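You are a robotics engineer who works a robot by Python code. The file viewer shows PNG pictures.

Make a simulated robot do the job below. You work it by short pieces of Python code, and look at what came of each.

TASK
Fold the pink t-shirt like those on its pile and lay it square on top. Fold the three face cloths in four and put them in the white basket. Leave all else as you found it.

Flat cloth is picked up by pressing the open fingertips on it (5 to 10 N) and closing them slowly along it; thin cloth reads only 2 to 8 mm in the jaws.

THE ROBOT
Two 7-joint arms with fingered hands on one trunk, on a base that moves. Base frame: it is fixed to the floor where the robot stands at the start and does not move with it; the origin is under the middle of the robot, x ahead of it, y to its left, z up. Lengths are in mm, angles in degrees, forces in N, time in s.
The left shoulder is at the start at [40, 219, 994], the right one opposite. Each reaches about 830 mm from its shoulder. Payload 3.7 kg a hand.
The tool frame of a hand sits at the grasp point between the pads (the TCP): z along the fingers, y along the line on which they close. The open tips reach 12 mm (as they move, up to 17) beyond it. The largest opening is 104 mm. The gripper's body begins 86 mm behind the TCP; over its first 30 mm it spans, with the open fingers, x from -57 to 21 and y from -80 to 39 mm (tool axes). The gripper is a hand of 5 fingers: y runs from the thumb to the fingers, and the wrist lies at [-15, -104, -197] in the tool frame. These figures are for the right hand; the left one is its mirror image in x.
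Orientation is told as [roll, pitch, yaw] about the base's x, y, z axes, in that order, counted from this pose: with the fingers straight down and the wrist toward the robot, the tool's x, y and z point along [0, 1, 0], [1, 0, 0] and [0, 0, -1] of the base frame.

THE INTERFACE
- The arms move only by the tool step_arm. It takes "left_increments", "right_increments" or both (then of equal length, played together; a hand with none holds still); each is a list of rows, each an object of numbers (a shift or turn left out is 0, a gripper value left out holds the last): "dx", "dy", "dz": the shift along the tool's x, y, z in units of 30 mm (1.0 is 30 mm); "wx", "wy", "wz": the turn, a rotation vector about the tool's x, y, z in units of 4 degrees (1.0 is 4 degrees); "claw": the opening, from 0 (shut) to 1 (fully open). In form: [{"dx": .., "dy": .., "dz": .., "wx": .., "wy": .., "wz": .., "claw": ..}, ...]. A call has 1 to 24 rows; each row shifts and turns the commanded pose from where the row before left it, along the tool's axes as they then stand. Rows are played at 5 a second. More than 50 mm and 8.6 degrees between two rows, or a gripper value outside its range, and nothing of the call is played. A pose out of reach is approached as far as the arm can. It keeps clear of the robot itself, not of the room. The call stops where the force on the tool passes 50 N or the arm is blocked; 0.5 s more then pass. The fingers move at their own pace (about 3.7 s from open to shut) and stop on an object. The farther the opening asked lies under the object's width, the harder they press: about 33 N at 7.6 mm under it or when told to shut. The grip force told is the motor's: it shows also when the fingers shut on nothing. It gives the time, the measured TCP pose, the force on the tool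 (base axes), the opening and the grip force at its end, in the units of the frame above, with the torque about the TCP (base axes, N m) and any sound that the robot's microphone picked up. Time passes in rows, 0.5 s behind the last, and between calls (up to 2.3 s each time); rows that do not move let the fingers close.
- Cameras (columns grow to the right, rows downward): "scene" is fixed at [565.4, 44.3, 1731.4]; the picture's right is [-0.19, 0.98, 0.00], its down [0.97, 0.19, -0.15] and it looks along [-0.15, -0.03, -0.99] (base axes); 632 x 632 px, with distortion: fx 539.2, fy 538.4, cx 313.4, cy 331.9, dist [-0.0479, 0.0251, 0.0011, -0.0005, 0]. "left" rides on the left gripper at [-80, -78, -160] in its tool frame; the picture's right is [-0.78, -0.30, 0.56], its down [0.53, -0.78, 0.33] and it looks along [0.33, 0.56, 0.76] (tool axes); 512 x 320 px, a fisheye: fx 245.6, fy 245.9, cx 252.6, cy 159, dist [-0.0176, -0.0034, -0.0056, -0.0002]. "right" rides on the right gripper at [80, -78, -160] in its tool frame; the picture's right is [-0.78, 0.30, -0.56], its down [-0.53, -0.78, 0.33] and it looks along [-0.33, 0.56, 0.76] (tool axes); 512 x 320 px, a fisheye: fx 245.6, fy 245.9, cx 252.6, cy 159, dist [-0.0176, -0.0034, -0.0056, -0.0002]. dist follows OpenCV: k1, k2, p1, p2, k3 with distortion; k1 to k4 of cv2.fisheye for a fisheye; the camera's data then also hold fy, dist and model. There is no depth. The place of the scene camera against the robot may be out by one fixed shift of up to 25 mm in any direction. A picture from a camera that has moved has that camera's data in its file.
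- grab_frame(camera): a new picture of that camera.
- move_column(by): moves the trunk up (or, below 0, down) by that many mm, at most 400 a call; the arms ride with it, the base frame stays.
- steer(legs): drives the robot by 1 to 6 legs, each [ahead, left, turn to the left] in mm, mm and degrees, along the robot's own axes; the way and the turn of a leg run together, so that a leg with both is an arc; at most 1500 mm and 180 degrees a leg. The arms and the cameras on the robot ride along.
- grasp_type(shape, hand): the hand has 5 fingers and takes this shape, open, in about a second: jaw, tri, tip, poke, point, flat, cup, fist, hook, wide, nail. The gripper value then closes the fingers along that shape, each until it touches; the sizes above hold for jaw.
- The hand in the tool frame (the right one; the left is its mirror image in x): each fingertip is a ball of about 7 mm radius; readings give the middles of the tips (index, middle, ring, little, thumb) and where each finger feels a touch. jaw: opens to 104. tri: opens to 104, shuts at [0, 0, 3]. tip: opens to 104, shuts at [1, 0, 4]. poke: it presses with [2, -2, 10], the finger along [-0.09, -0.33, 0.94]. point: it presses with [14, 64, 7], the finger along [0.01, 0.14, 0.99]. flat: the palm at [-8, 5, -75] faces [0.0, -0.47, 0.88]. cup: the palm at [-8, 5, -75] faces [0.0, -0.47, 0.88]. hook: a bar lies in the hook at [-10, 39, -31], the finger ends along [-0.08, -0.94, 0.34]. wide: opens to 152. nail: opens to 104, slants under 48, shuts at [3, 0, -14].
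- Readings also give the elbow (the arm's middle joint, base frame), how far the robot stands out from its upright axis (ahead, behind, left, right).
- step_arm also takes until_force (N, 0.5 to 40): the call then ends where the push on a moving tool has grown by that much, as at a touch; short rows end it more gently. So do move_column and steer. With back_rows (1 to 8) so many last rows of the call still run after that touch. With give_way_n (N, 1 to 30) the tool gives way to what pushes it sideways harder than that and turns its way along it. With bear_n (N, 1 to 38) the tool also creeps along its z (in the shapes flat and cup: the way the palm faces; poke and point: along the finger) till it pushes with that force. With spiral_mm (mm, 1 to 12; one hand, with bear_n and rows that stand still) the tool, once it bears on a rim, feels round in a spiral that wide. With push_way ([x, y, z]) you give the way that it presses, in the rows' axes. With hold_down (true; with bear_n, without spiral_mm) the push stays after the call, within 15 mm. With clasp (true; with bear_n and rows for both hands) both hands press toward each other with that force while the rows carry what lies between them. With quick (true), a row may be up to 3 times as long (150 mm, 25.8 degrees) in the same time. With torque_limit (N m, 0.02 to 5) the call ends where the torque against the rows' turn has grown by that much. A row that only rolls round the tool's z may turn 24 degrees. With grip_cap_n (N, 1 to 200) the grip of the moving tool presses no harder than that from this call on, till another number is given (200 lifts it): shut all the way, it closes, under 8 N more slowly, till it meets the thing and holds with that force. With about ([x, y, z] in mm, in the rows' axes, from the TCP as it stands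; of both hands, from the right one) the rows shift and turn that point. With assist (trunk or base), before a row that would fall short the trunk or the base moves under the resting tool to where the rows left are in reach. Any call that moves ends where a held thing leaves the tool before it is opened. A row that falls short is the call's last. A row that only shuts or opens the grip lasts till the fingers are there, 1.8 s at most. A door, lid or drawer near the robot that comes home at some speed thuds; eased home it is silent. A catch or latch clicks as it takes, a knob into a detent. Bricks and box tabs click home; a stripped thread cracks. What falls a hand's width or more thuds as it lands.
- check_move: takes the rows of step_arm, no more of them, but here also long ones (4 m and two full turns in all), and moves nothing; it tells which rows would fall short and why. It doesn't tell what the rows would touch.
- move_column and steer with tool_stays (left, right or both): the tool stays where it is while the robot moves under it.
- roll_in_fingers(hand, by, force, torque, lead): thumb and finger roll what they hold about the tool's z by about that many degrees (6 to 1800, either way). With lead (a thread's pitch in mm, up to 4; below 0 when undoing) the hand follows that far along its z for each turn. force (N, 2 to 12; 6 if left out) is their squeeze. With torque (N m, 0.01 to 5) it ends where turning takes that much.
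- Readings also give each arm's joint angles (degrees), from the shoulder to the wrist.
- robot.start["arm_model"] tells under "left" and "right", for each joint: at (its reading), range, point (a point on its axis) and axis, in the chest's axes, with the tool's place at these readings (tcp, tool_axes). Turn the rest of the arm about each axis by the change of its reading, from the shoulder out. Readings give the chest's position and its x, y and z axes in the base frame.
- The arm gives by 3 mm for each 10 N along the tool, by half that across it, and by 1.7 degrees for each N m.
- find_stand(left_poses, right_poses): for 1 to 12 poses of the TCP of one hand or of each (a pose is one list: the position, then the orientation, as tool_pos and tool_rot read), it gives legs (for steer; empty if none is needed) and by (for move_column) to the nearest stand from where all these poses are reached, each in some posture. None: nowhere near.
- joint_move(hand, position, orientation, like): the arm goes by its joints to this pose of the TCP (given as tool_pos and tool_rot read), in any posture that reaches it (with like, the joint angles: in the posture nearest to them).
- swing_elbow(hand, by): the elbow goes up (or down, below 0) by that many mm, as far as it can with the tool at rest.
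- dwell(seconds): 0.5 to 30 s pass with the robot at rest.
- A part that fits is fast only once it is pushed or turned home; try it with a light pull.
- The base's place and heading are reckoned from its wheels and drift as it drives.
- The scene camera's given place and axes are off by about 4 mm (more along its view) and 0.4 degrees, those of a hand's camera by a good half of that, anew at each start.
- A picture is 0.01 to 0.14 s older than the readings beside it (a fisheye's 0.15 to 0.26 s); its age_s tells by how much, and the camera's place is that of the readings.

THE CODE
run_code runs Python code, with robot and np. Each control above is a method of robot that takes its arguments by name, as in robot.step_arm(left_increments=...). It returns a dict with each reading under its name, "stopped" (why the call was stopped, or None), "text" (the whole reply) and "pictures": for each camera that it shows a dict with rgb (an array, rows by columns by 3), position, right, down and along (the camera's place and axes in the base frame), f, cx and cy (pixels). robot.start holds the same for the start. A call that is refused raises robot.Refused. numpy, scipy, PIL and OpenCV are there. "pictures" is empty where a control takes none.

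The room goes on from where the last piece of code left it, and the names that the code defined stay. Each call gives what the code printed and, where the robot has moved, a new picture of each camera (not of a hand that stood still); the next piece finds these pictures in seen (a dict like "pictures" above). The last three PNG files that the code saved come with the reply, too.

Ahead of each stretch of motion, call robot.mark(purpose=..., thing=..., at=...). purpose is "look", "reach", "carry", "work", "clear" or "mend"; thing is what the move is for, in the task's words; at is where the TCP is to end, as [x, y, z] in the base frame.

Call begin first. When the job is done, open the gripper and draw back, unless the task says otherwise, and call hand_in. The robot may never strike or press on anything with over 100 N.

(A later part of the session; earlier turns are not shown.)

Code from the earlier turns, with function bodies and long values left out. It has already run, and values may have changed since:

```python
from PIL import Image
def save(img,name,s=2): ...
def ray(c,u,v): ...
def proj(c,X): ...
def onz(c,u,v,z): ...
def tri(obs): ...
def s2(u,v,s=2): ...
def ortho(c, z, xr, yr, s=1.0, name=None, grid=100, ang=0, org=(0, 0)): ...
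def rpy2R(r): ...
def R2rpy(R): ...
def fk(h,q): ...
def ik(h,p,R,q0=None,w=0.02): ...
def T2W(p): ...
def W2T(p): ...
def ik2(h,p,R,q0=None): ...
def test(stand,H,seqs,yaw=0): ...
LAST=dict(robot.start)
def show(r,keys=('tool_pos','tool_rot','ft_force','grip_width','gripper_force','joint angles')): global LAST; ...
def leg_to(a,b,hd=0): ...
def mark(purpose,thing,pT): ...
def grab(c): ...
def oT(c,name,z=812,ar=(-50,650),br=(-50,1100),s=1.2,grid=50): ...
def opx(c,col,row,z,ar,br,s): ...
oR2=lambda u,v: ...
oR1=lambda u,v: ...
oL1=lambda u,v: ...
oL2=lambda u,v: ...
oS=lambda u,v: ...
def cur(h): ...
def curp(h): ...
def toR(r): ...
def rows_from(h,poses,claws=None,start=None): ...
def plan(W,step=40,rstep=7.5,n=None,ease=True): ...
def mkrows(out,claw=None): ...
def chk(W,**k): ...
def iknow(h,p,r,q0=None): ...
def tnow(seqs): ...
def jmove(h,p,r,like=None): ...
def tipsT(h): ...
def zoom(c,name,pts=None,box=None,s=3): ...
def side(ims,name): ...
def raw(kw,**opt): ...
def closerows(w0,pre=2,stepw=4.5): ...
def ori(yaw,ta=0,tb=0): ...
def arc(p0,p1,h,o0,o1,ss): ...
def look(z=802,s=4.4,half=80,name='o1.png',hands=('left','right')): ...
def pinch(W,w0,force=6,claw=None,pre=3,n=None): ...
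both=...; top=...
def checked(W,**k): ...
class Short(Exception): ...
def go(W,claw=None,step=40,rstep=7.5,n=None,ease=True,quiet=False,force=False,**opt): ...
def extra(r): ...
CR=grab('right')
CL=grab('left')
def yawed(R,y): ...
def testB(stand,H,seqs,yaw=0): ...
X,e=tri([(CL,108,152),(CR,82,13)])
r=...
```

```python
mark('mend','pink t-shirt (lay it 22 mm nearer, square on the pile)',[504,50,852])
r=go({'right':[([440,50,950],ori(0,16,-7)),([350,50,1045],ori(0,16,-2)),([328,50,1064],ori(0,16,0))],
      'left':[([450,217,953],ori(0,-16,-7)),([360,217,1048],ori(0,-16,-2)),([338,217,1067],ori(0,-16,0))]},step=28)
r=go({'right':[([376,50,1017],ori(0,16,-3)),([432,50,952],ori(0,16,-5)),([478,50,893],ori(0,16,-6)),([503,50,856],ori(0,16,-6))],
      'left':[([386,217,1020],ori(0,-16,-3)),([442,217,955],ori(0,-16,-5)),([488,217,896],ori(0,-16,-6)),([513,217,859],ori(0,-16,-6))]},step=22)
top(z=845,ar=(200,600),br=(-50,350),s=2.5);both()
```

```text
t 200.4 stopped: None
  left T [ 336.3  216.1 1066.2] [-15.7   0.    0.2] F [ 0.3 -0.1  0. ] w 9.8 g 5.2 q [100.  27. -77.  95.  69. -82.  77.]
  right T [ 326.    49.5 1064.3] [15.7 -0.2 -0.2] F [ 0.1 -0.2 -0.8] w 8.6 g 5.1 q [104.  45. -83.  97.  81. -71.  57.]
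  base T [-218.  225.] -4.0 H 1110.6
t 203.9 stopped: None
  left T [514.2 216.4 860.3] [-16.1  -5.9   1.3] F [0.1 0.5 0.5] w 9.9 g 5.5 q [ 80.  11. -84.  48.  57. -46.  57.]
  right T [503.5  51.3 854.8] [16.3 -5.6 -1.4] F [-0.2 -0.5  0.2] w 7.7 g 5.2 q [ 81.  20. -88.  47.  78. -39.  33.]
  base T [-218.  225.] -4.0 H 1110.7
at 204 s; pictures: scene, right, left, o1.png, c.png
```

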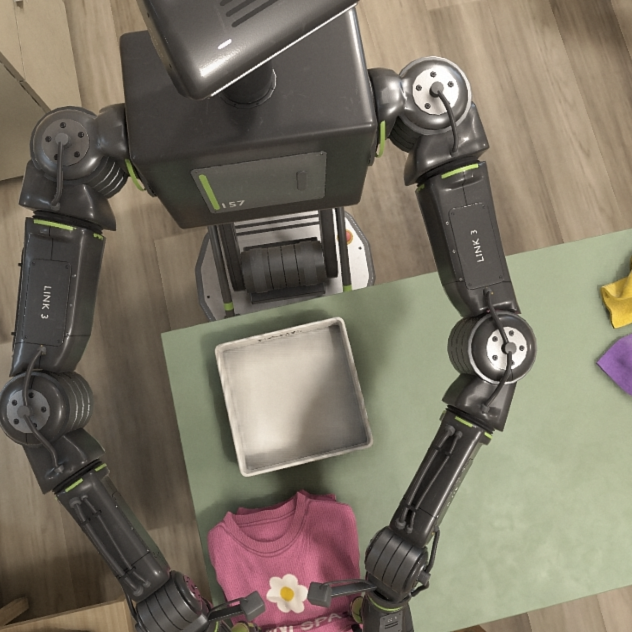

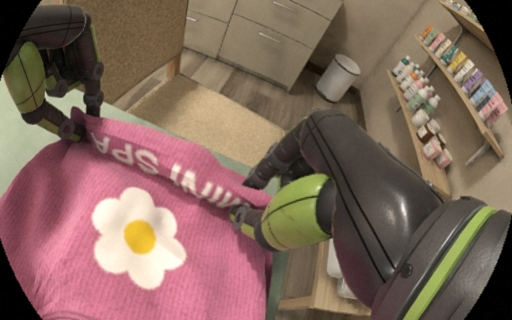

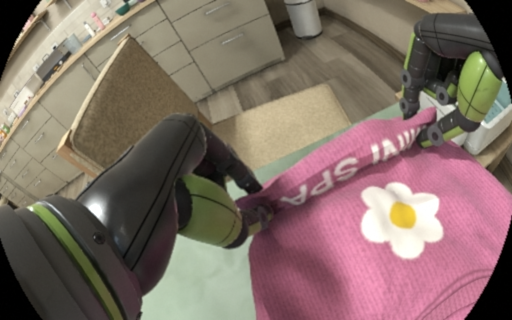

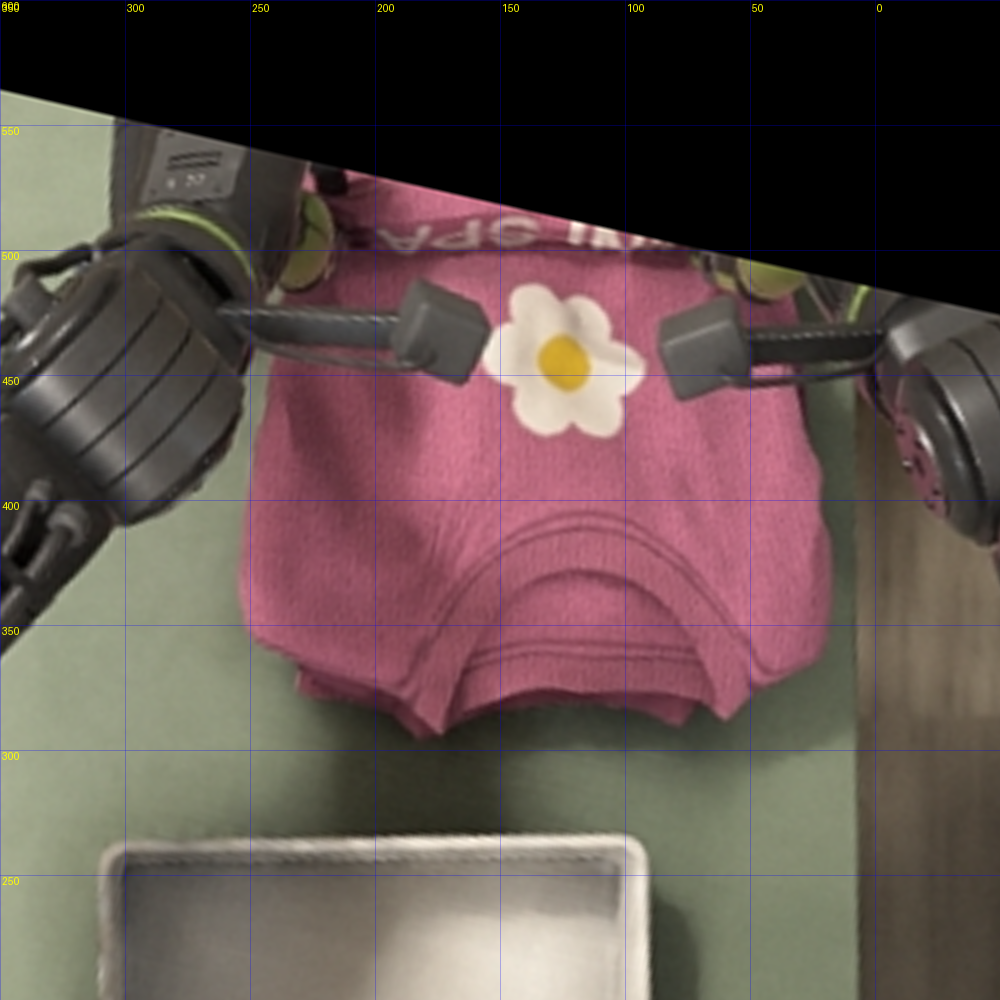

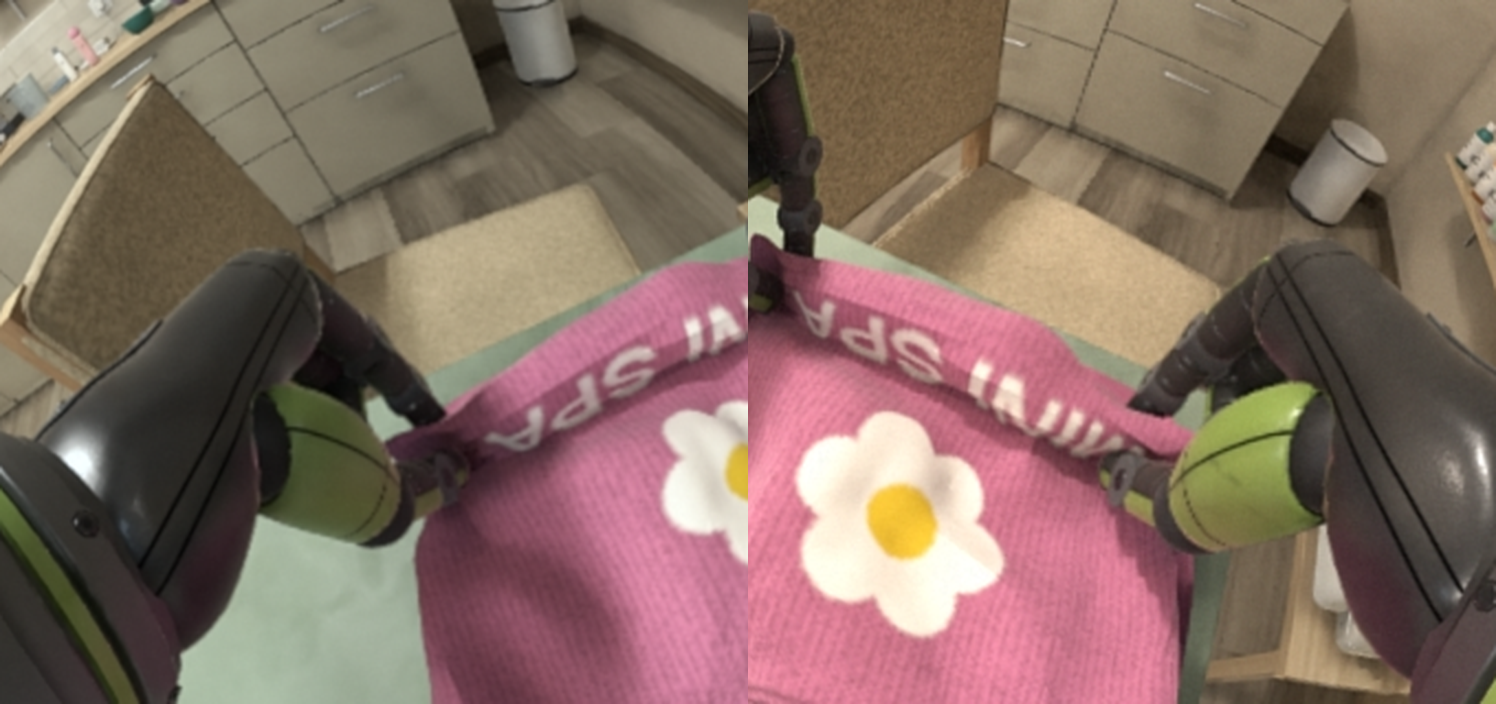

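```python
mark('clear','pink t-shirt',[400,-10,930])
r=go({'right':[([512,50,862],None)],'left':[([522,217,866],None)]},claw=46,n=6,quiet=True)
r=go({'right':[([512,38,895],None),([440,-15,935],ori(0,12,0))],'left':[([522,230,898],None),([450,290,938],ori(0,-12,0))]},step=30)
top(z=855,ar=(200,600),br=(-50,350),s=2.5);both()
side([oT(CL,None,z=855,ar=(280,620),br=(-20,320),s=2.1),oT(CR,None,z=855,ar=(280,620),br=(-20,320),s=2.1)],'o2.png')
```

```text
t 207.3 stopped: None
  left T [450.  290.5 937.8] [-12.1  -0.2   0.5] F [ 0.3 -0.6 -0.2] w 45.6 g 0.1 q [ 88.  29. -83.  74.  63. -63.  58.]
  right T [438.8 -14.9 935.6] [12.1  0.  -0.1] F [ 0.3 -0.6 -0.4] w 46.8 g 0.1 q [ 90.  36. -87.  68.  80. -55.  34.]
  base T [-218.  225.] -4.0 H 1111.5
at 207 s; pictures: scene, right, left, o1.png, c.png, o2.png
```

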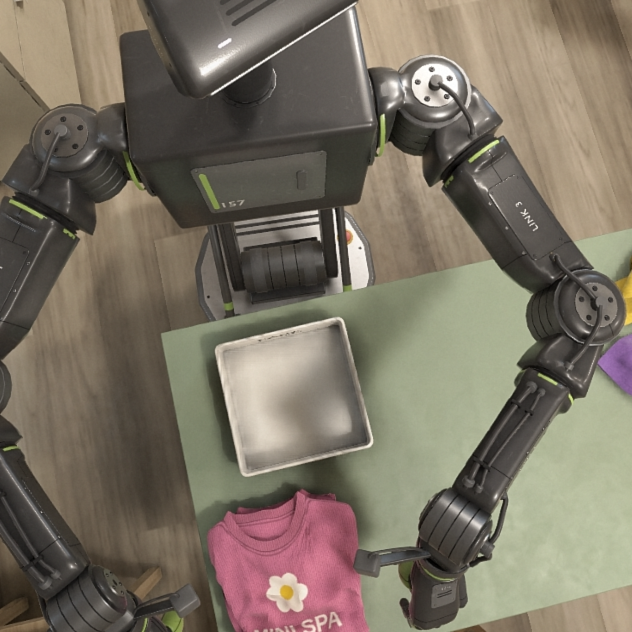

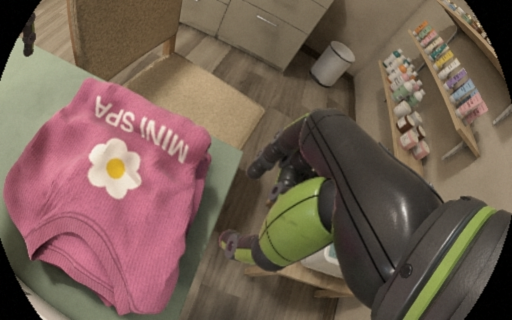

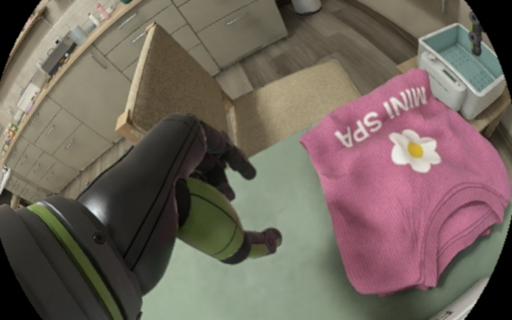

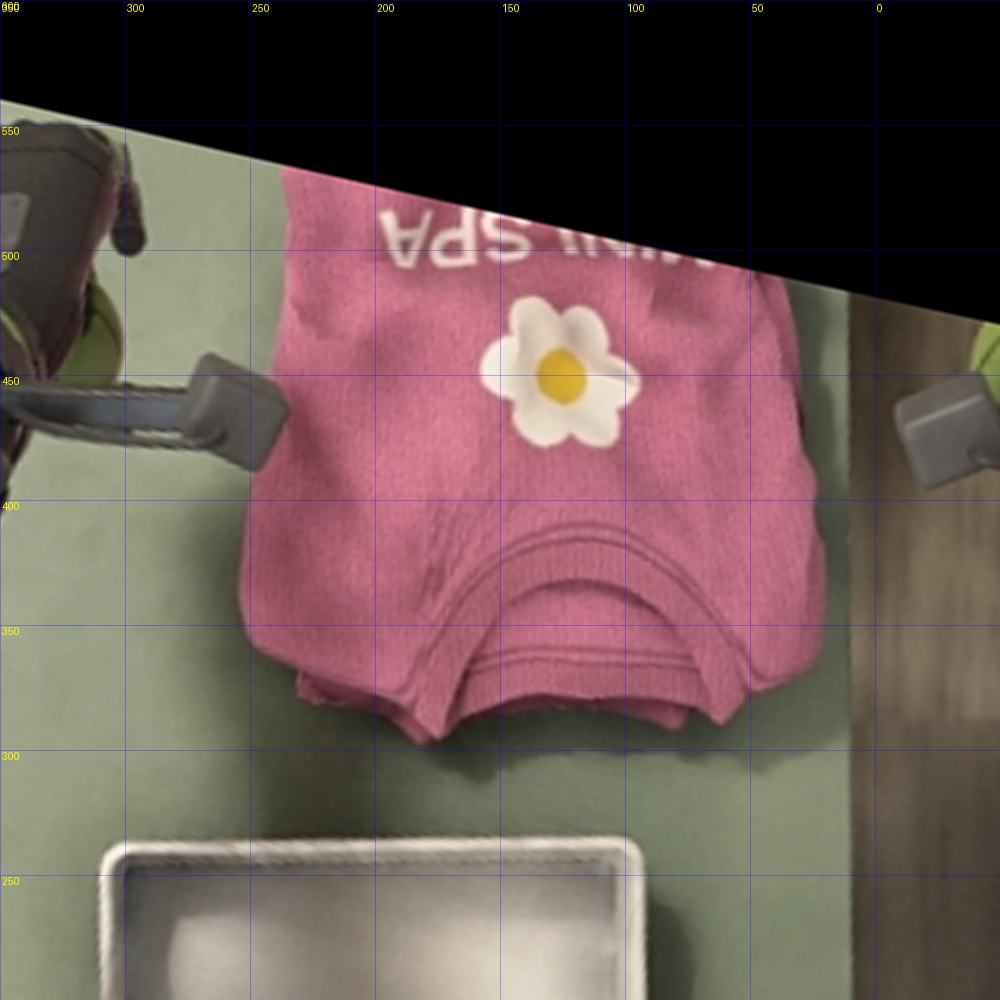

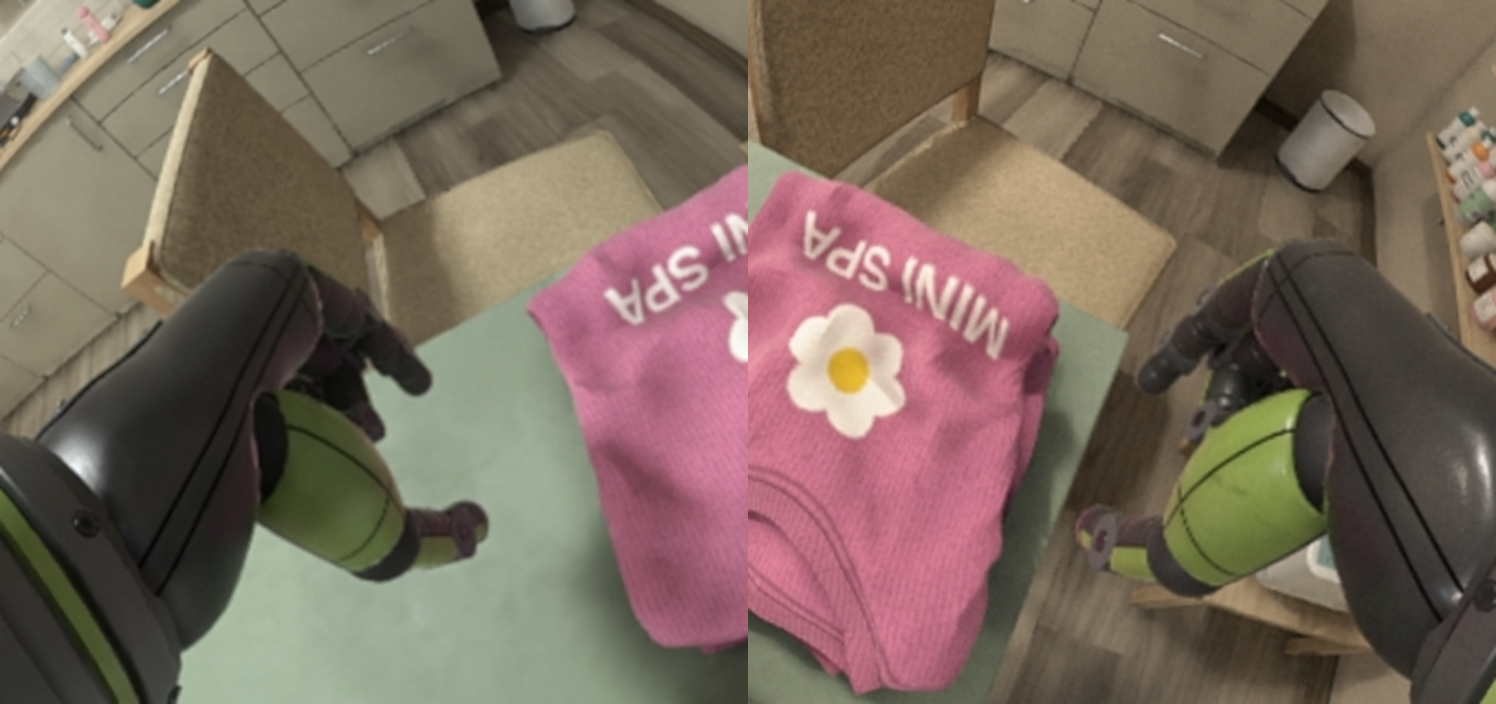

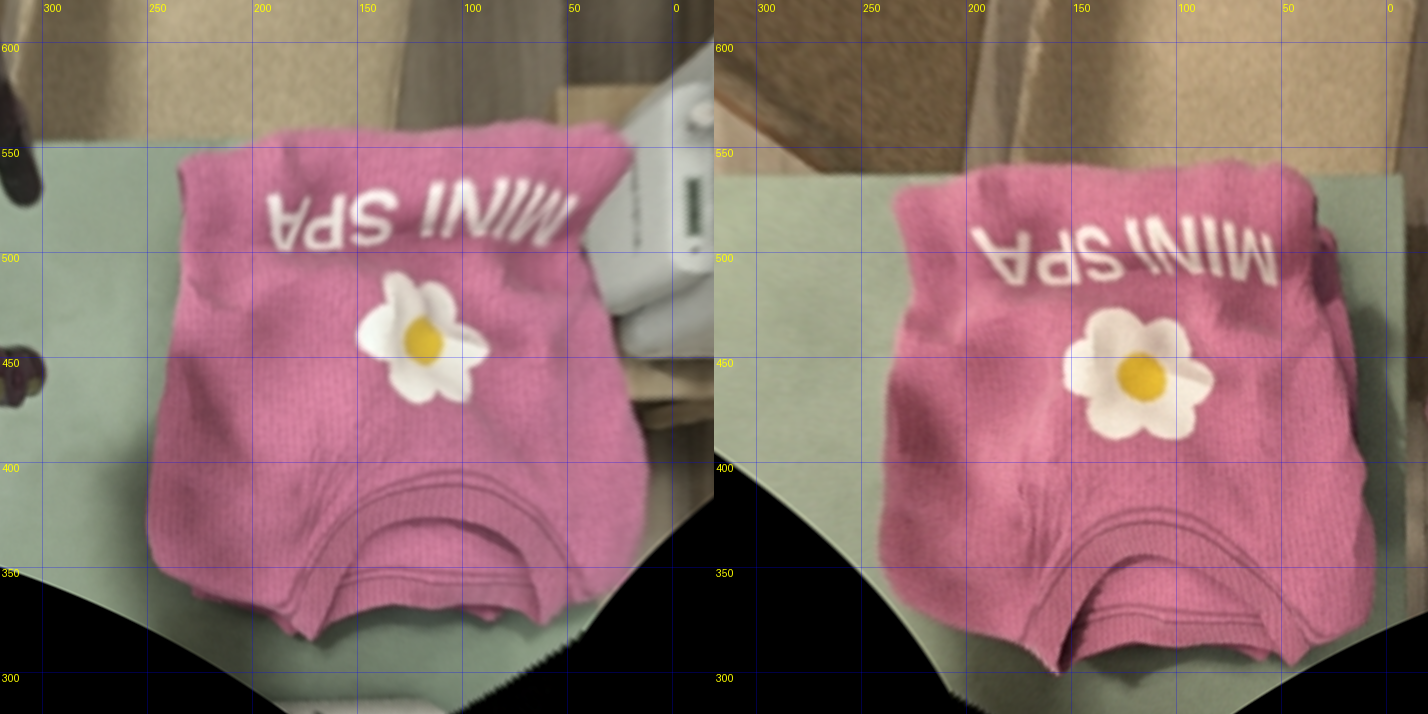

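```python
import inspect
S=grab('scene')
Image.fromarray(S['rgb']).resize((1264,1264),Image.LANCZOS).save('s.png')
oT(S,'o1.png',z=850,ar=(250,620),br=(-50,330),s=2.6)
both('c.png')
print(LAST['text'] if 'text' in LAST else LAST)
```

```text
time_s: 207.3
left_tool_pos: [774.0, 206.4, 937.8]
left_tool_rot: [-12.1, -0.2, 24.2]
left_ft_force: [0.5, -0.4, -0.2]
left_wrist_torque: [0.04, 0.06, 0.03]
left_grip_width: 45.6
left_gripper_force: 0.1
left_shape: tip
left_fingertips: [[0.2, 30.3, 3.7], [9.4, -3.8, -46.7], [25.1, -7.1, -55.8], [35.9, -7.7, -62.4], [0.6, -30.7, 3.4]]
left_joint angles: [88.0, 28.7, -83.2, 74.1, 63.4, -63.4, 58.3]
left_elbow: [380.0, 320.9, 1104.0]
right_tool_pos: [886.5, -77.8, 935.6]
right_tool_rot: [12.1, 0.0, 23.6]
right_ft_force: [0.5, -0.4, -0.4]
right_wrist_torque: [0.08, 0.05, 0.06]
right_grip_width: 46.8
right_gripper_force: 0.1
right_shape: tip
right_fingertips: [[0.3, 30.1, 3.8], [-9.1, -3.4, -47.6], [-24.7, -7.7, -54.9], [-36.0, -8.5, -61.8], [-0.6, -31.0, 2.9]]
right_joint angles: [90.3, 36.2, -87.4, 67.8, 80.0, -54.8, 34.3]
right_elbow: [610.0, -387.2, 1113.9]
left joints allow a turn about the tool's z of: [80.0, -70.0]
right joints allow a turn about the tool's z of: [80.0, -50.0]
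trunk travel left (down, up): [-348.0, 123.0]
robot x, y, heading: [188.6, -122.1, 19.7]
stands out: [730.0, 370.0, 420.0, 460.0]
chest position: [193.3, -121.3, 1111.5]
chest axes: [[0.9424, 0.3344, -0.0031], [-0.3344, 0.9424, 0.0004], [0.0031, 0.0007, 1.0]]
at 207 s; pictures: s.png, o1.png, c.png
```

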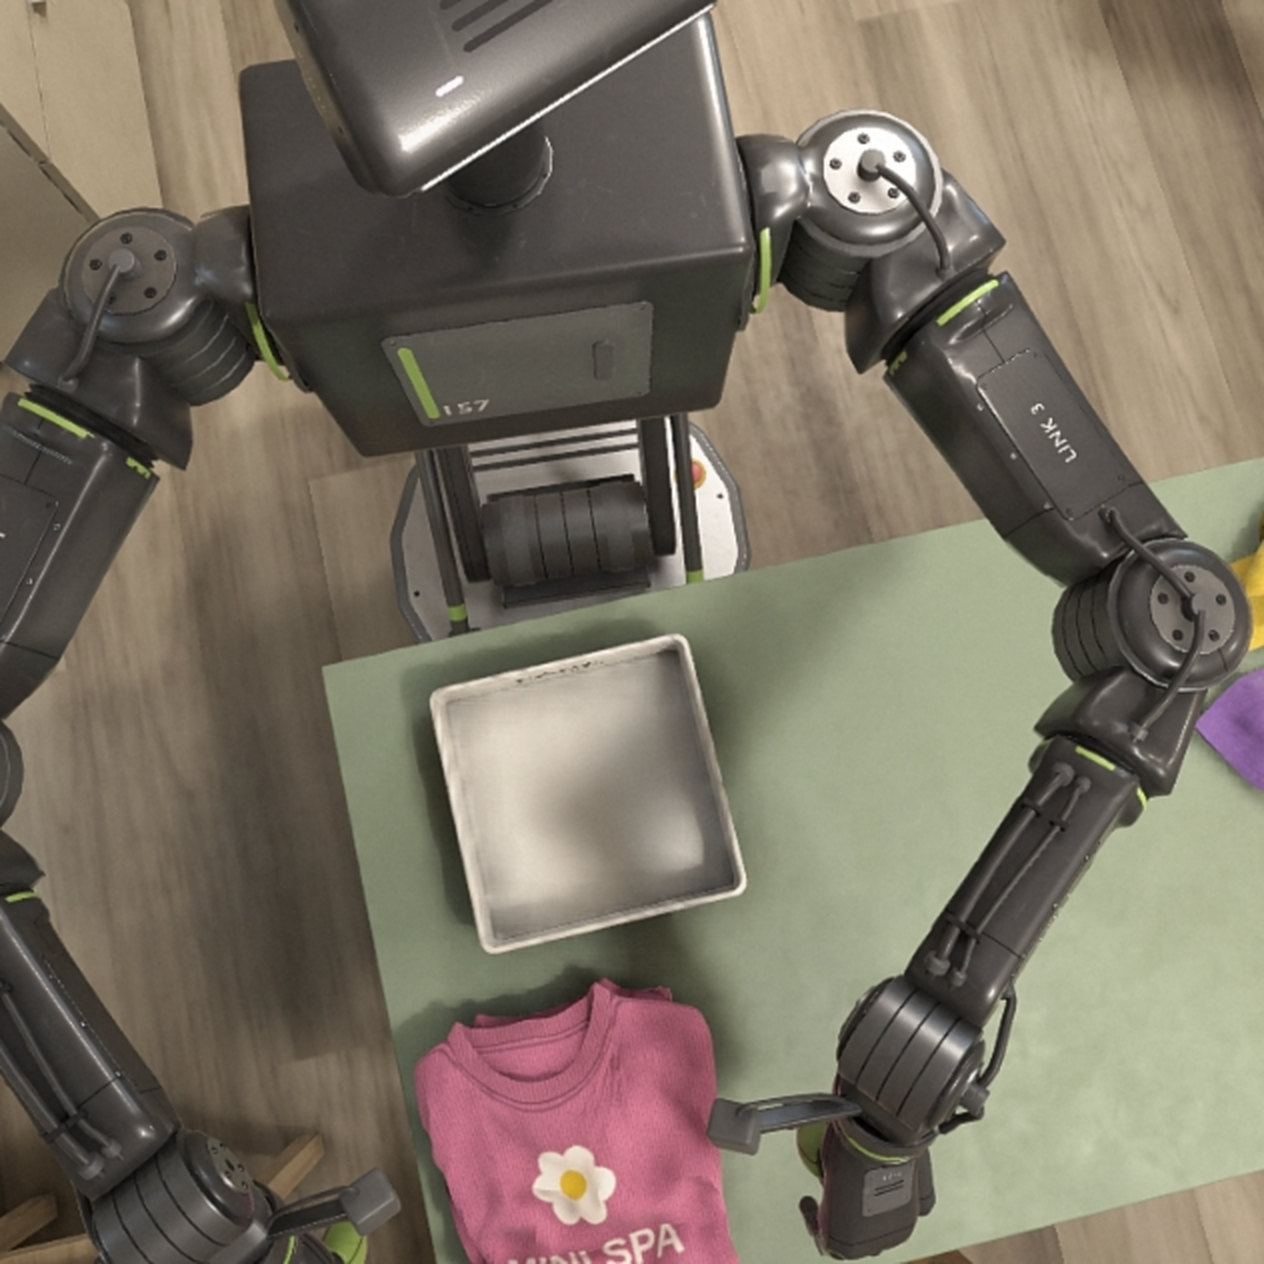

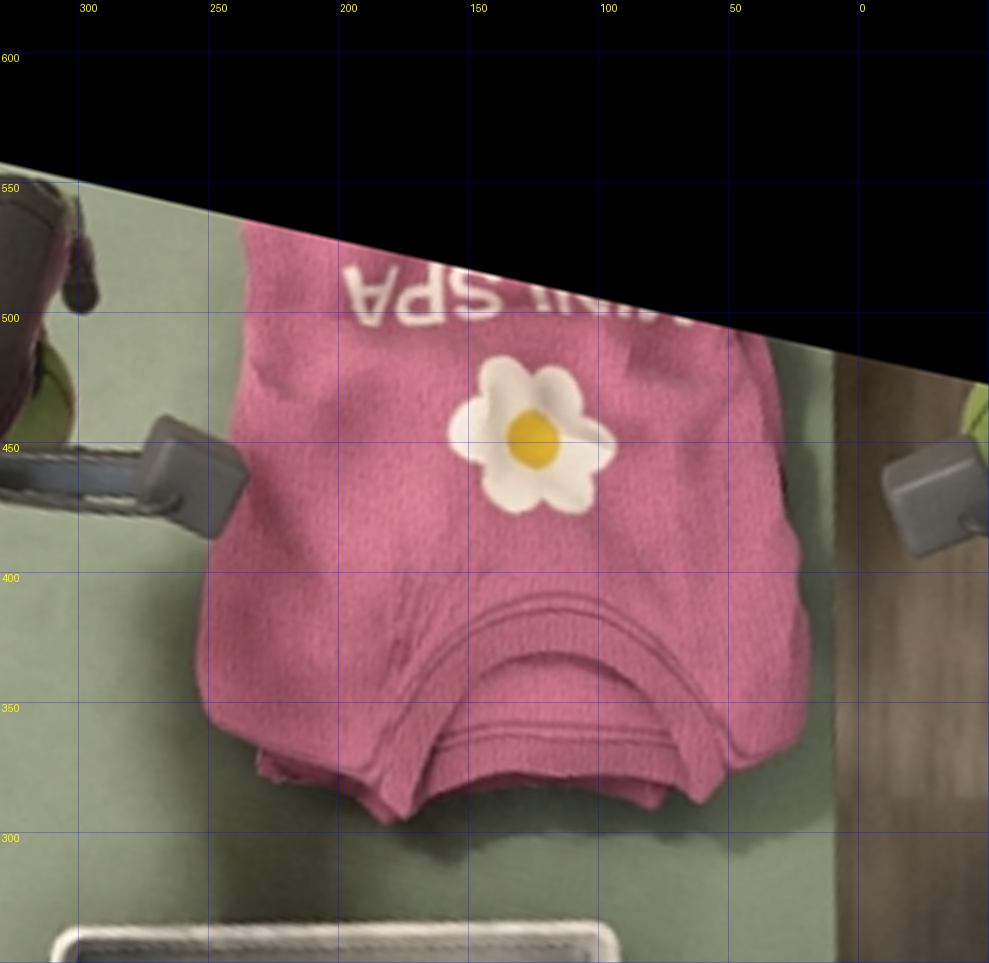

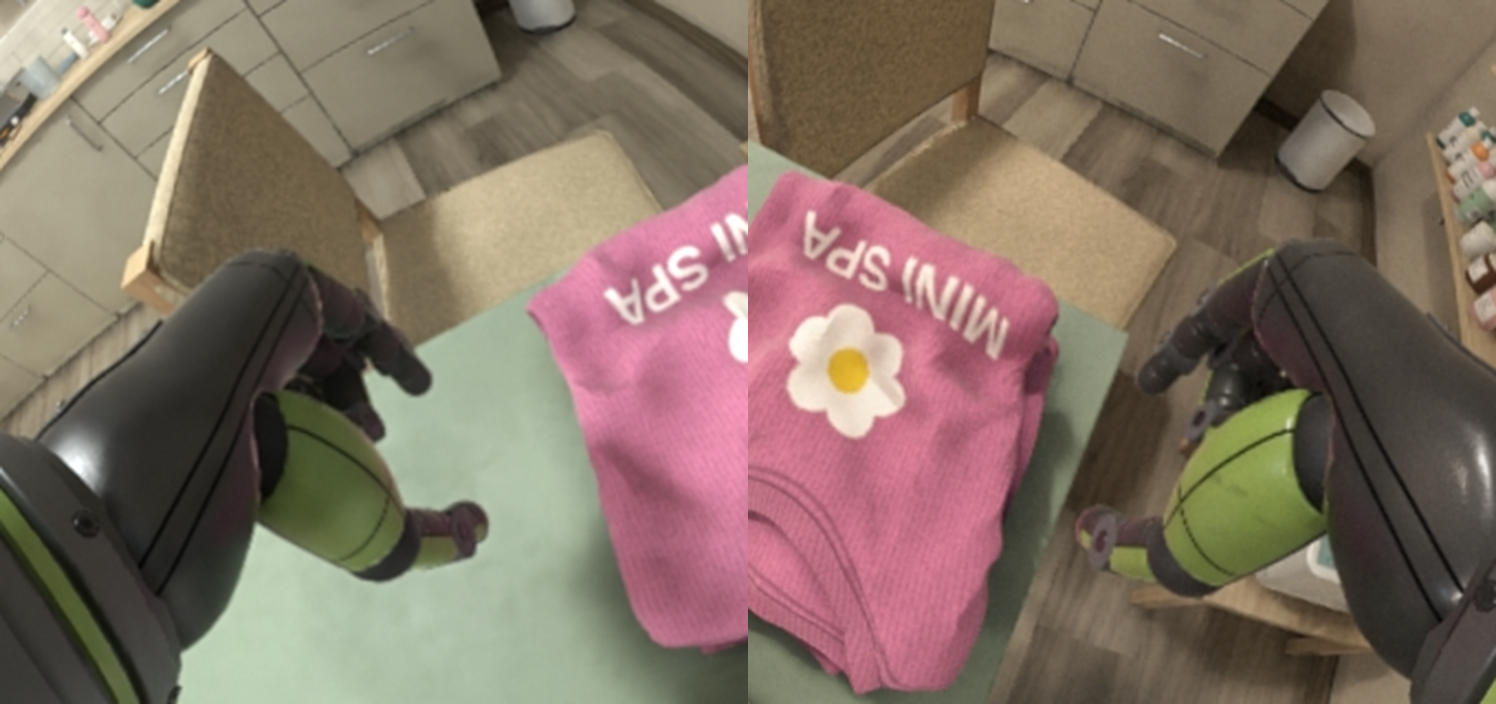

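```python
mark('reach','pink t-shirt',(382,280,842))
r=go({'left':[((410,285,880),ori(0,-11,0)),((384,280,842),ori(0,-10,0))],
      'right':[((398,-16,878),ori(0,11,0)),((368,-14,840),ori(0,10,0))]},step=30)
look(z=842,s=3.4,half=100)
both('c.png')
top(z=842,name='o2.png',ar=(250,560),br=(-80,380),s=2.4)
print(tipsT('left')[[0,4]].round(0),tipsT('right')[[0,4]].round(0))
```

```text
t 208.9 stopped: None
  left T [383.3 279.7 842. ] [-9.9 -0.1 -0.4] F [-0.6  0.1 -0.6] w 45.6 g 0.1 q [ 79.  33. -88.  91.  49. -62.  74.]
  right T [367.6 -14.4 840. ] [10.1 -0.1 -0.1] F [-0.  -0.3 -0.2] w 46.8 g 0.0 q [ 81.  46. -91.  89.  63. -49.  51.]
  base T [-218.  225.] -4.0 H 1111.6
[[414. 279. 838.]
 [353. 280. 838.]] [[398. -13. 836.]
 [337. -14. 837.]]
at 209 s; pictures: scene, right, left, o1.png, c.png, o2.png
```

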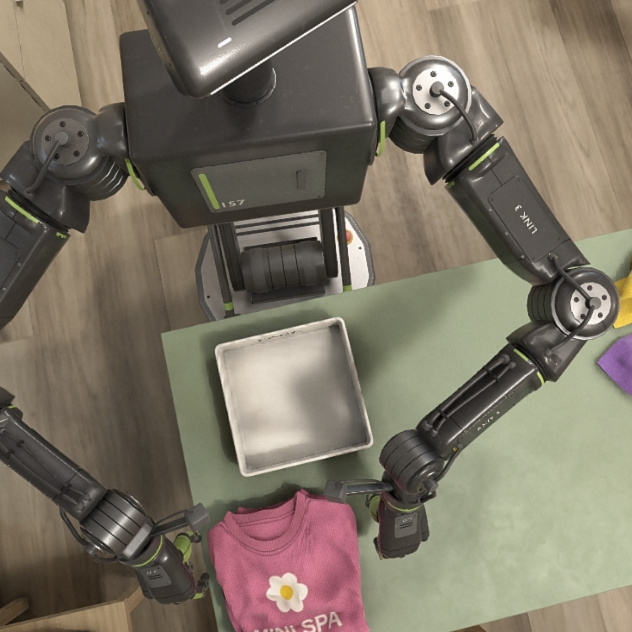

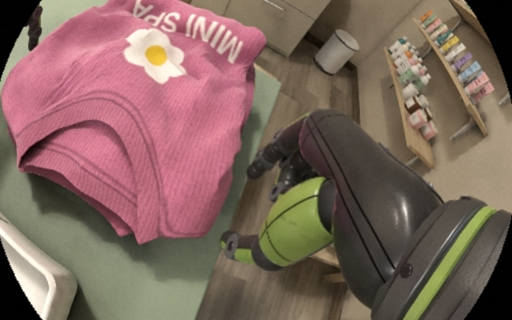

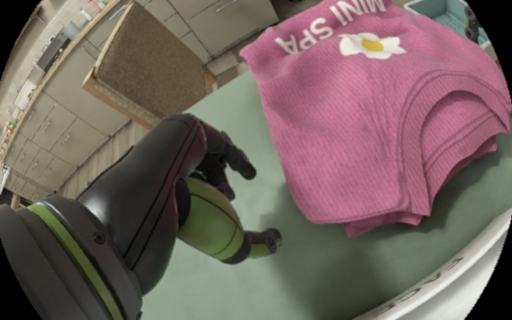

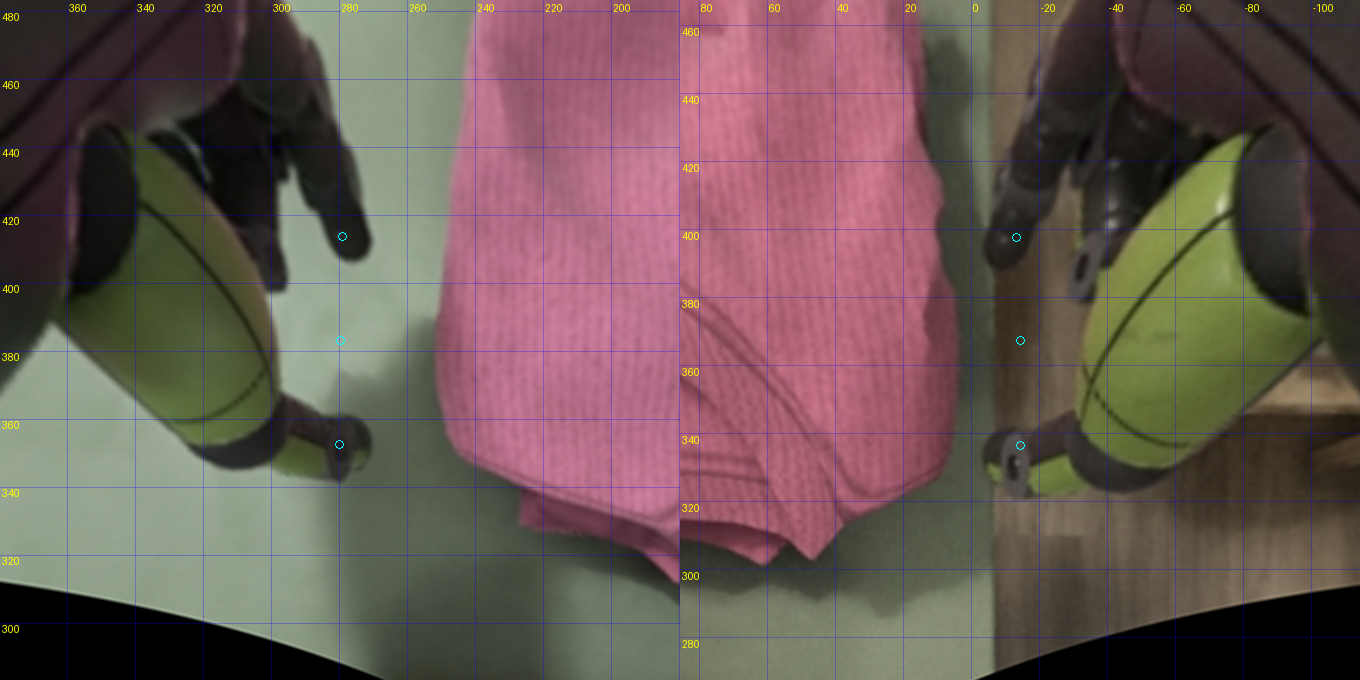

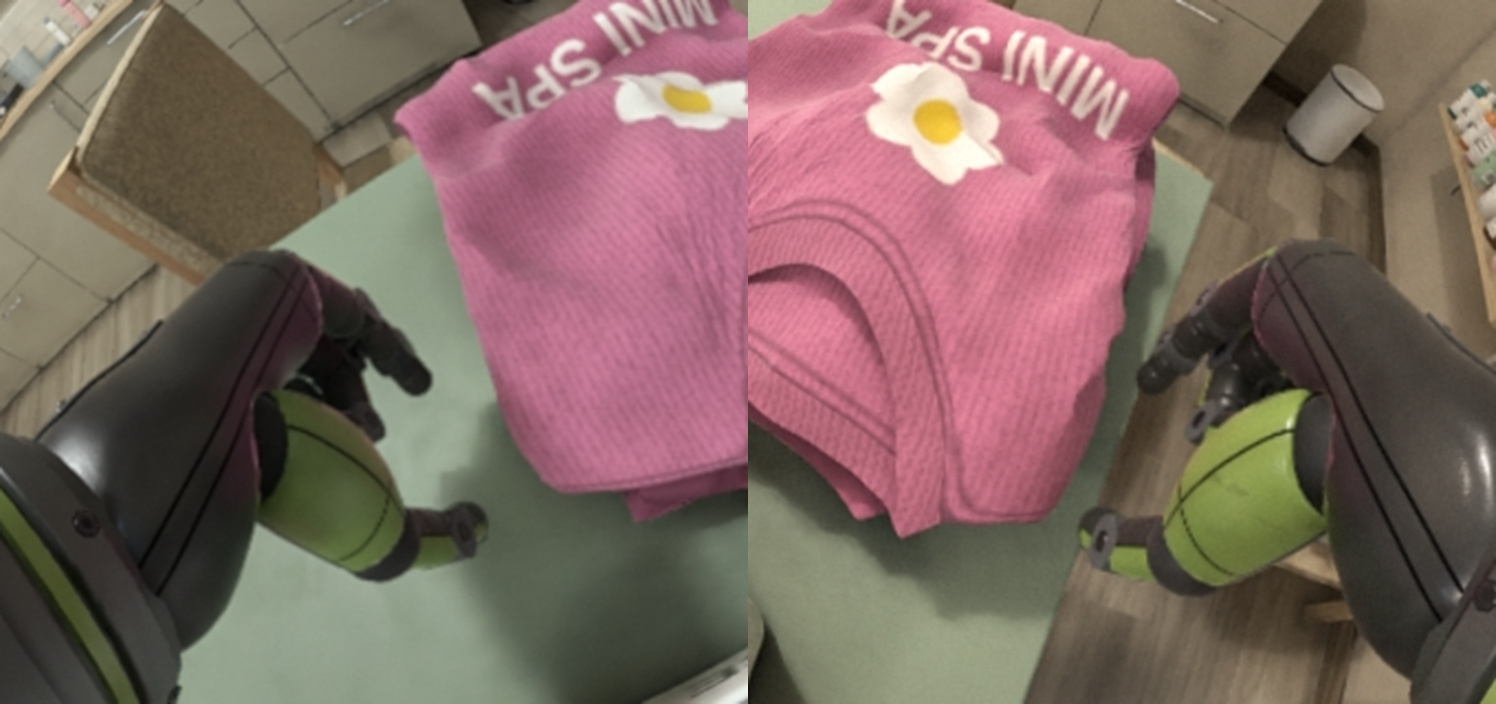

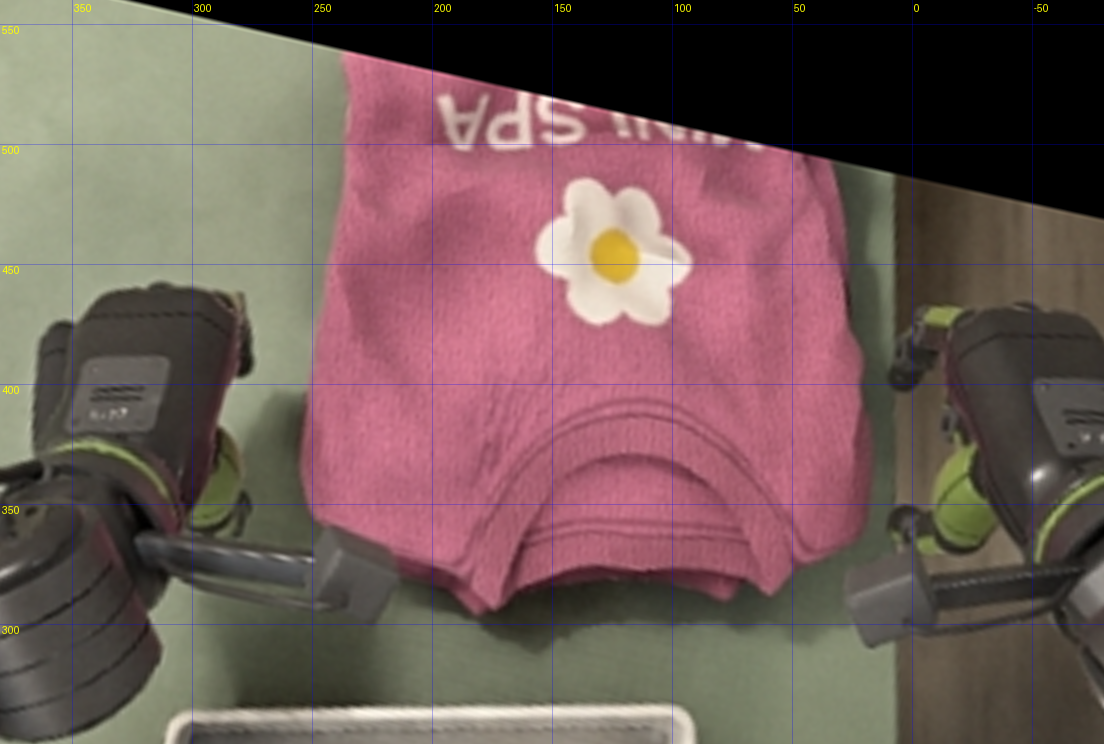

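```python
mark('work','pink t-shirt',(390,234,842))
r=go({'left':[((390,234,842),ori(0,-10,0))],
      'right':[((375,18,841),ori(0,10,0))]},step=10)
both('c.png')
top(z=842,name='o2.png',ar=(250,560),br=(-80,380),s=2.4)
```

```text
t 210.4 stopped: None
  left T [390.3 234.3 841.9] [-9.8  0.1  0.1] F [-0.1  0.5 -0.2] w 45.5 g 0.0 q [ 79.  25. -88.  85.  48. -64.  76.]
  right T [375.   17.3 840.8] [ 9.7  0.1 -0.2] F [-0.1 -0.8 -0.1] w 46.7 g 0.1 q [ 82.  42. -93.  88.  61. -50.  56.]
  base T [-218.  225.] -4.0 H 1111.1
at 210 s; pictures: scene, right, left, c.png, o2.png
```

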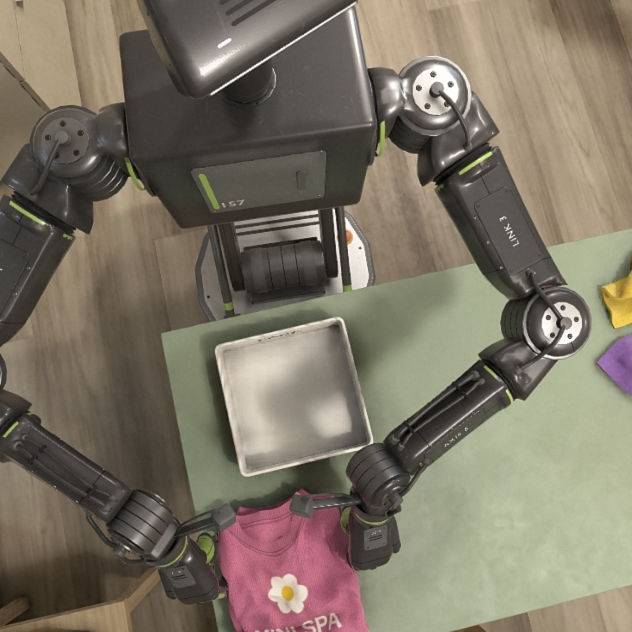

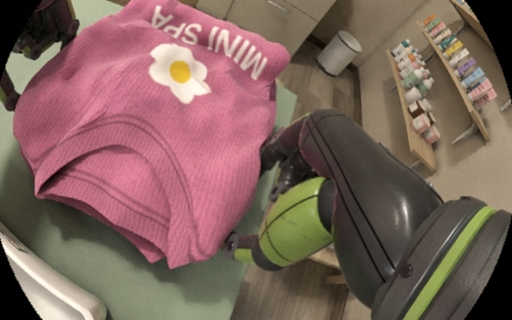

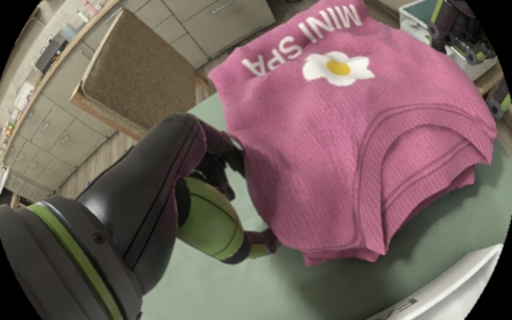

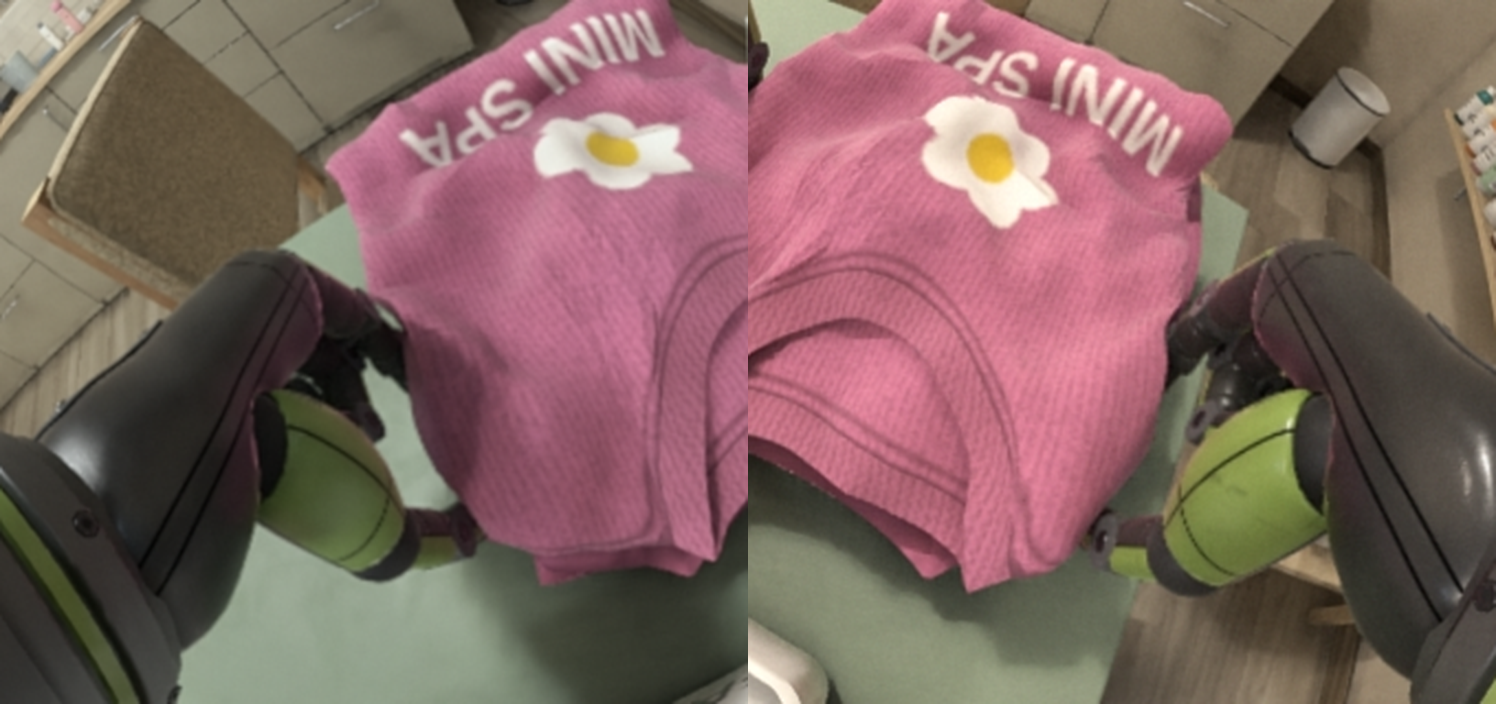

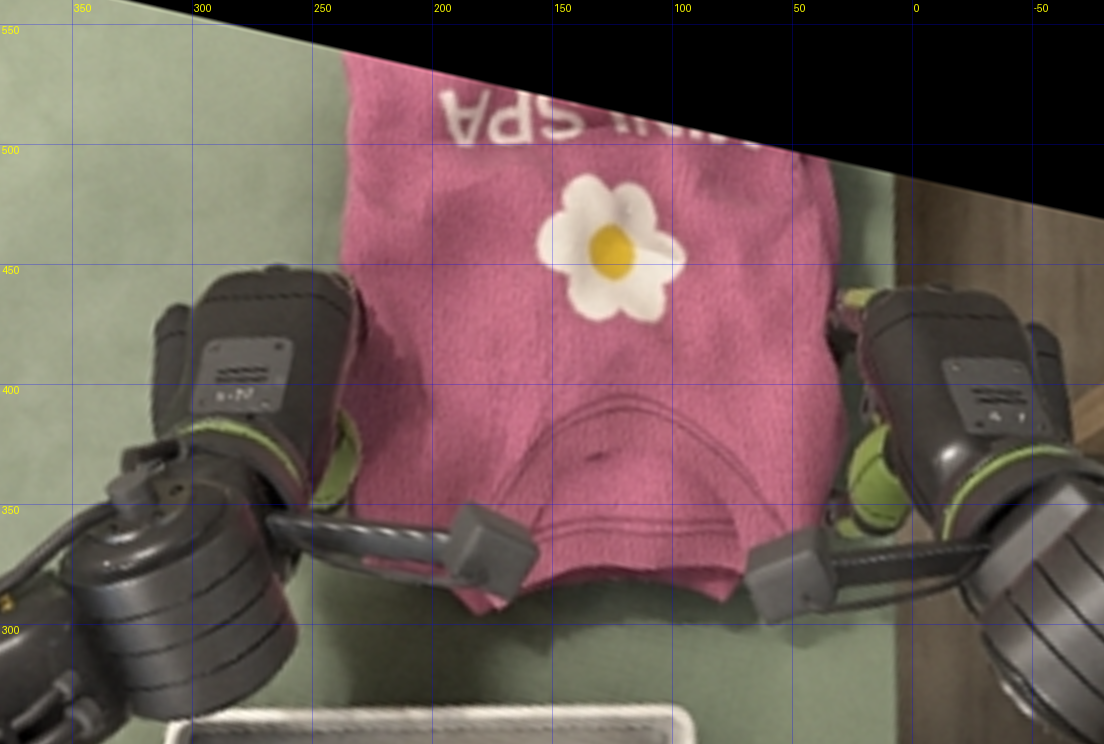

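```python
mark('clear','pink t-shirt',(350,330,960))
r=go({'left':[((390,272,846),ori(0,-10,0)),((370,315,900),ori(0,-8,0)),((330,350,960),ori(0,-6,0))],
      'right':[((375,-18,845),ori(0,10,0)),((355,-35,900),ori(0,8,0)),((315,-30,960),ori(0,6,0))]},step=35)
both('c.png')
top(z=845,name='o2.png',ar=(250,560),br=(-80,380),s=2.4)
```

```text
t 212.3 stopped: None
  left T [330.5 350.5 959.9] [-6.4  0.2 -0.1] F [ 0.1 -0.2  0. ] w 45.5 g 0.1 q [ 93.  47. -84. 108.  63. -76.  69.]
  right T [315.7 -30.4 960.8] [6.  0.1 0.1] F [-0.1 -0.2 -0.3] w 46.7 g 0.1 q [ 97.  54. -89. 103.  72. -66.  51.]
  base T [-218.  225.] -4.0 H 1104.8
at 212 s; pictures: scene, right, left, c.png, o2.png
```

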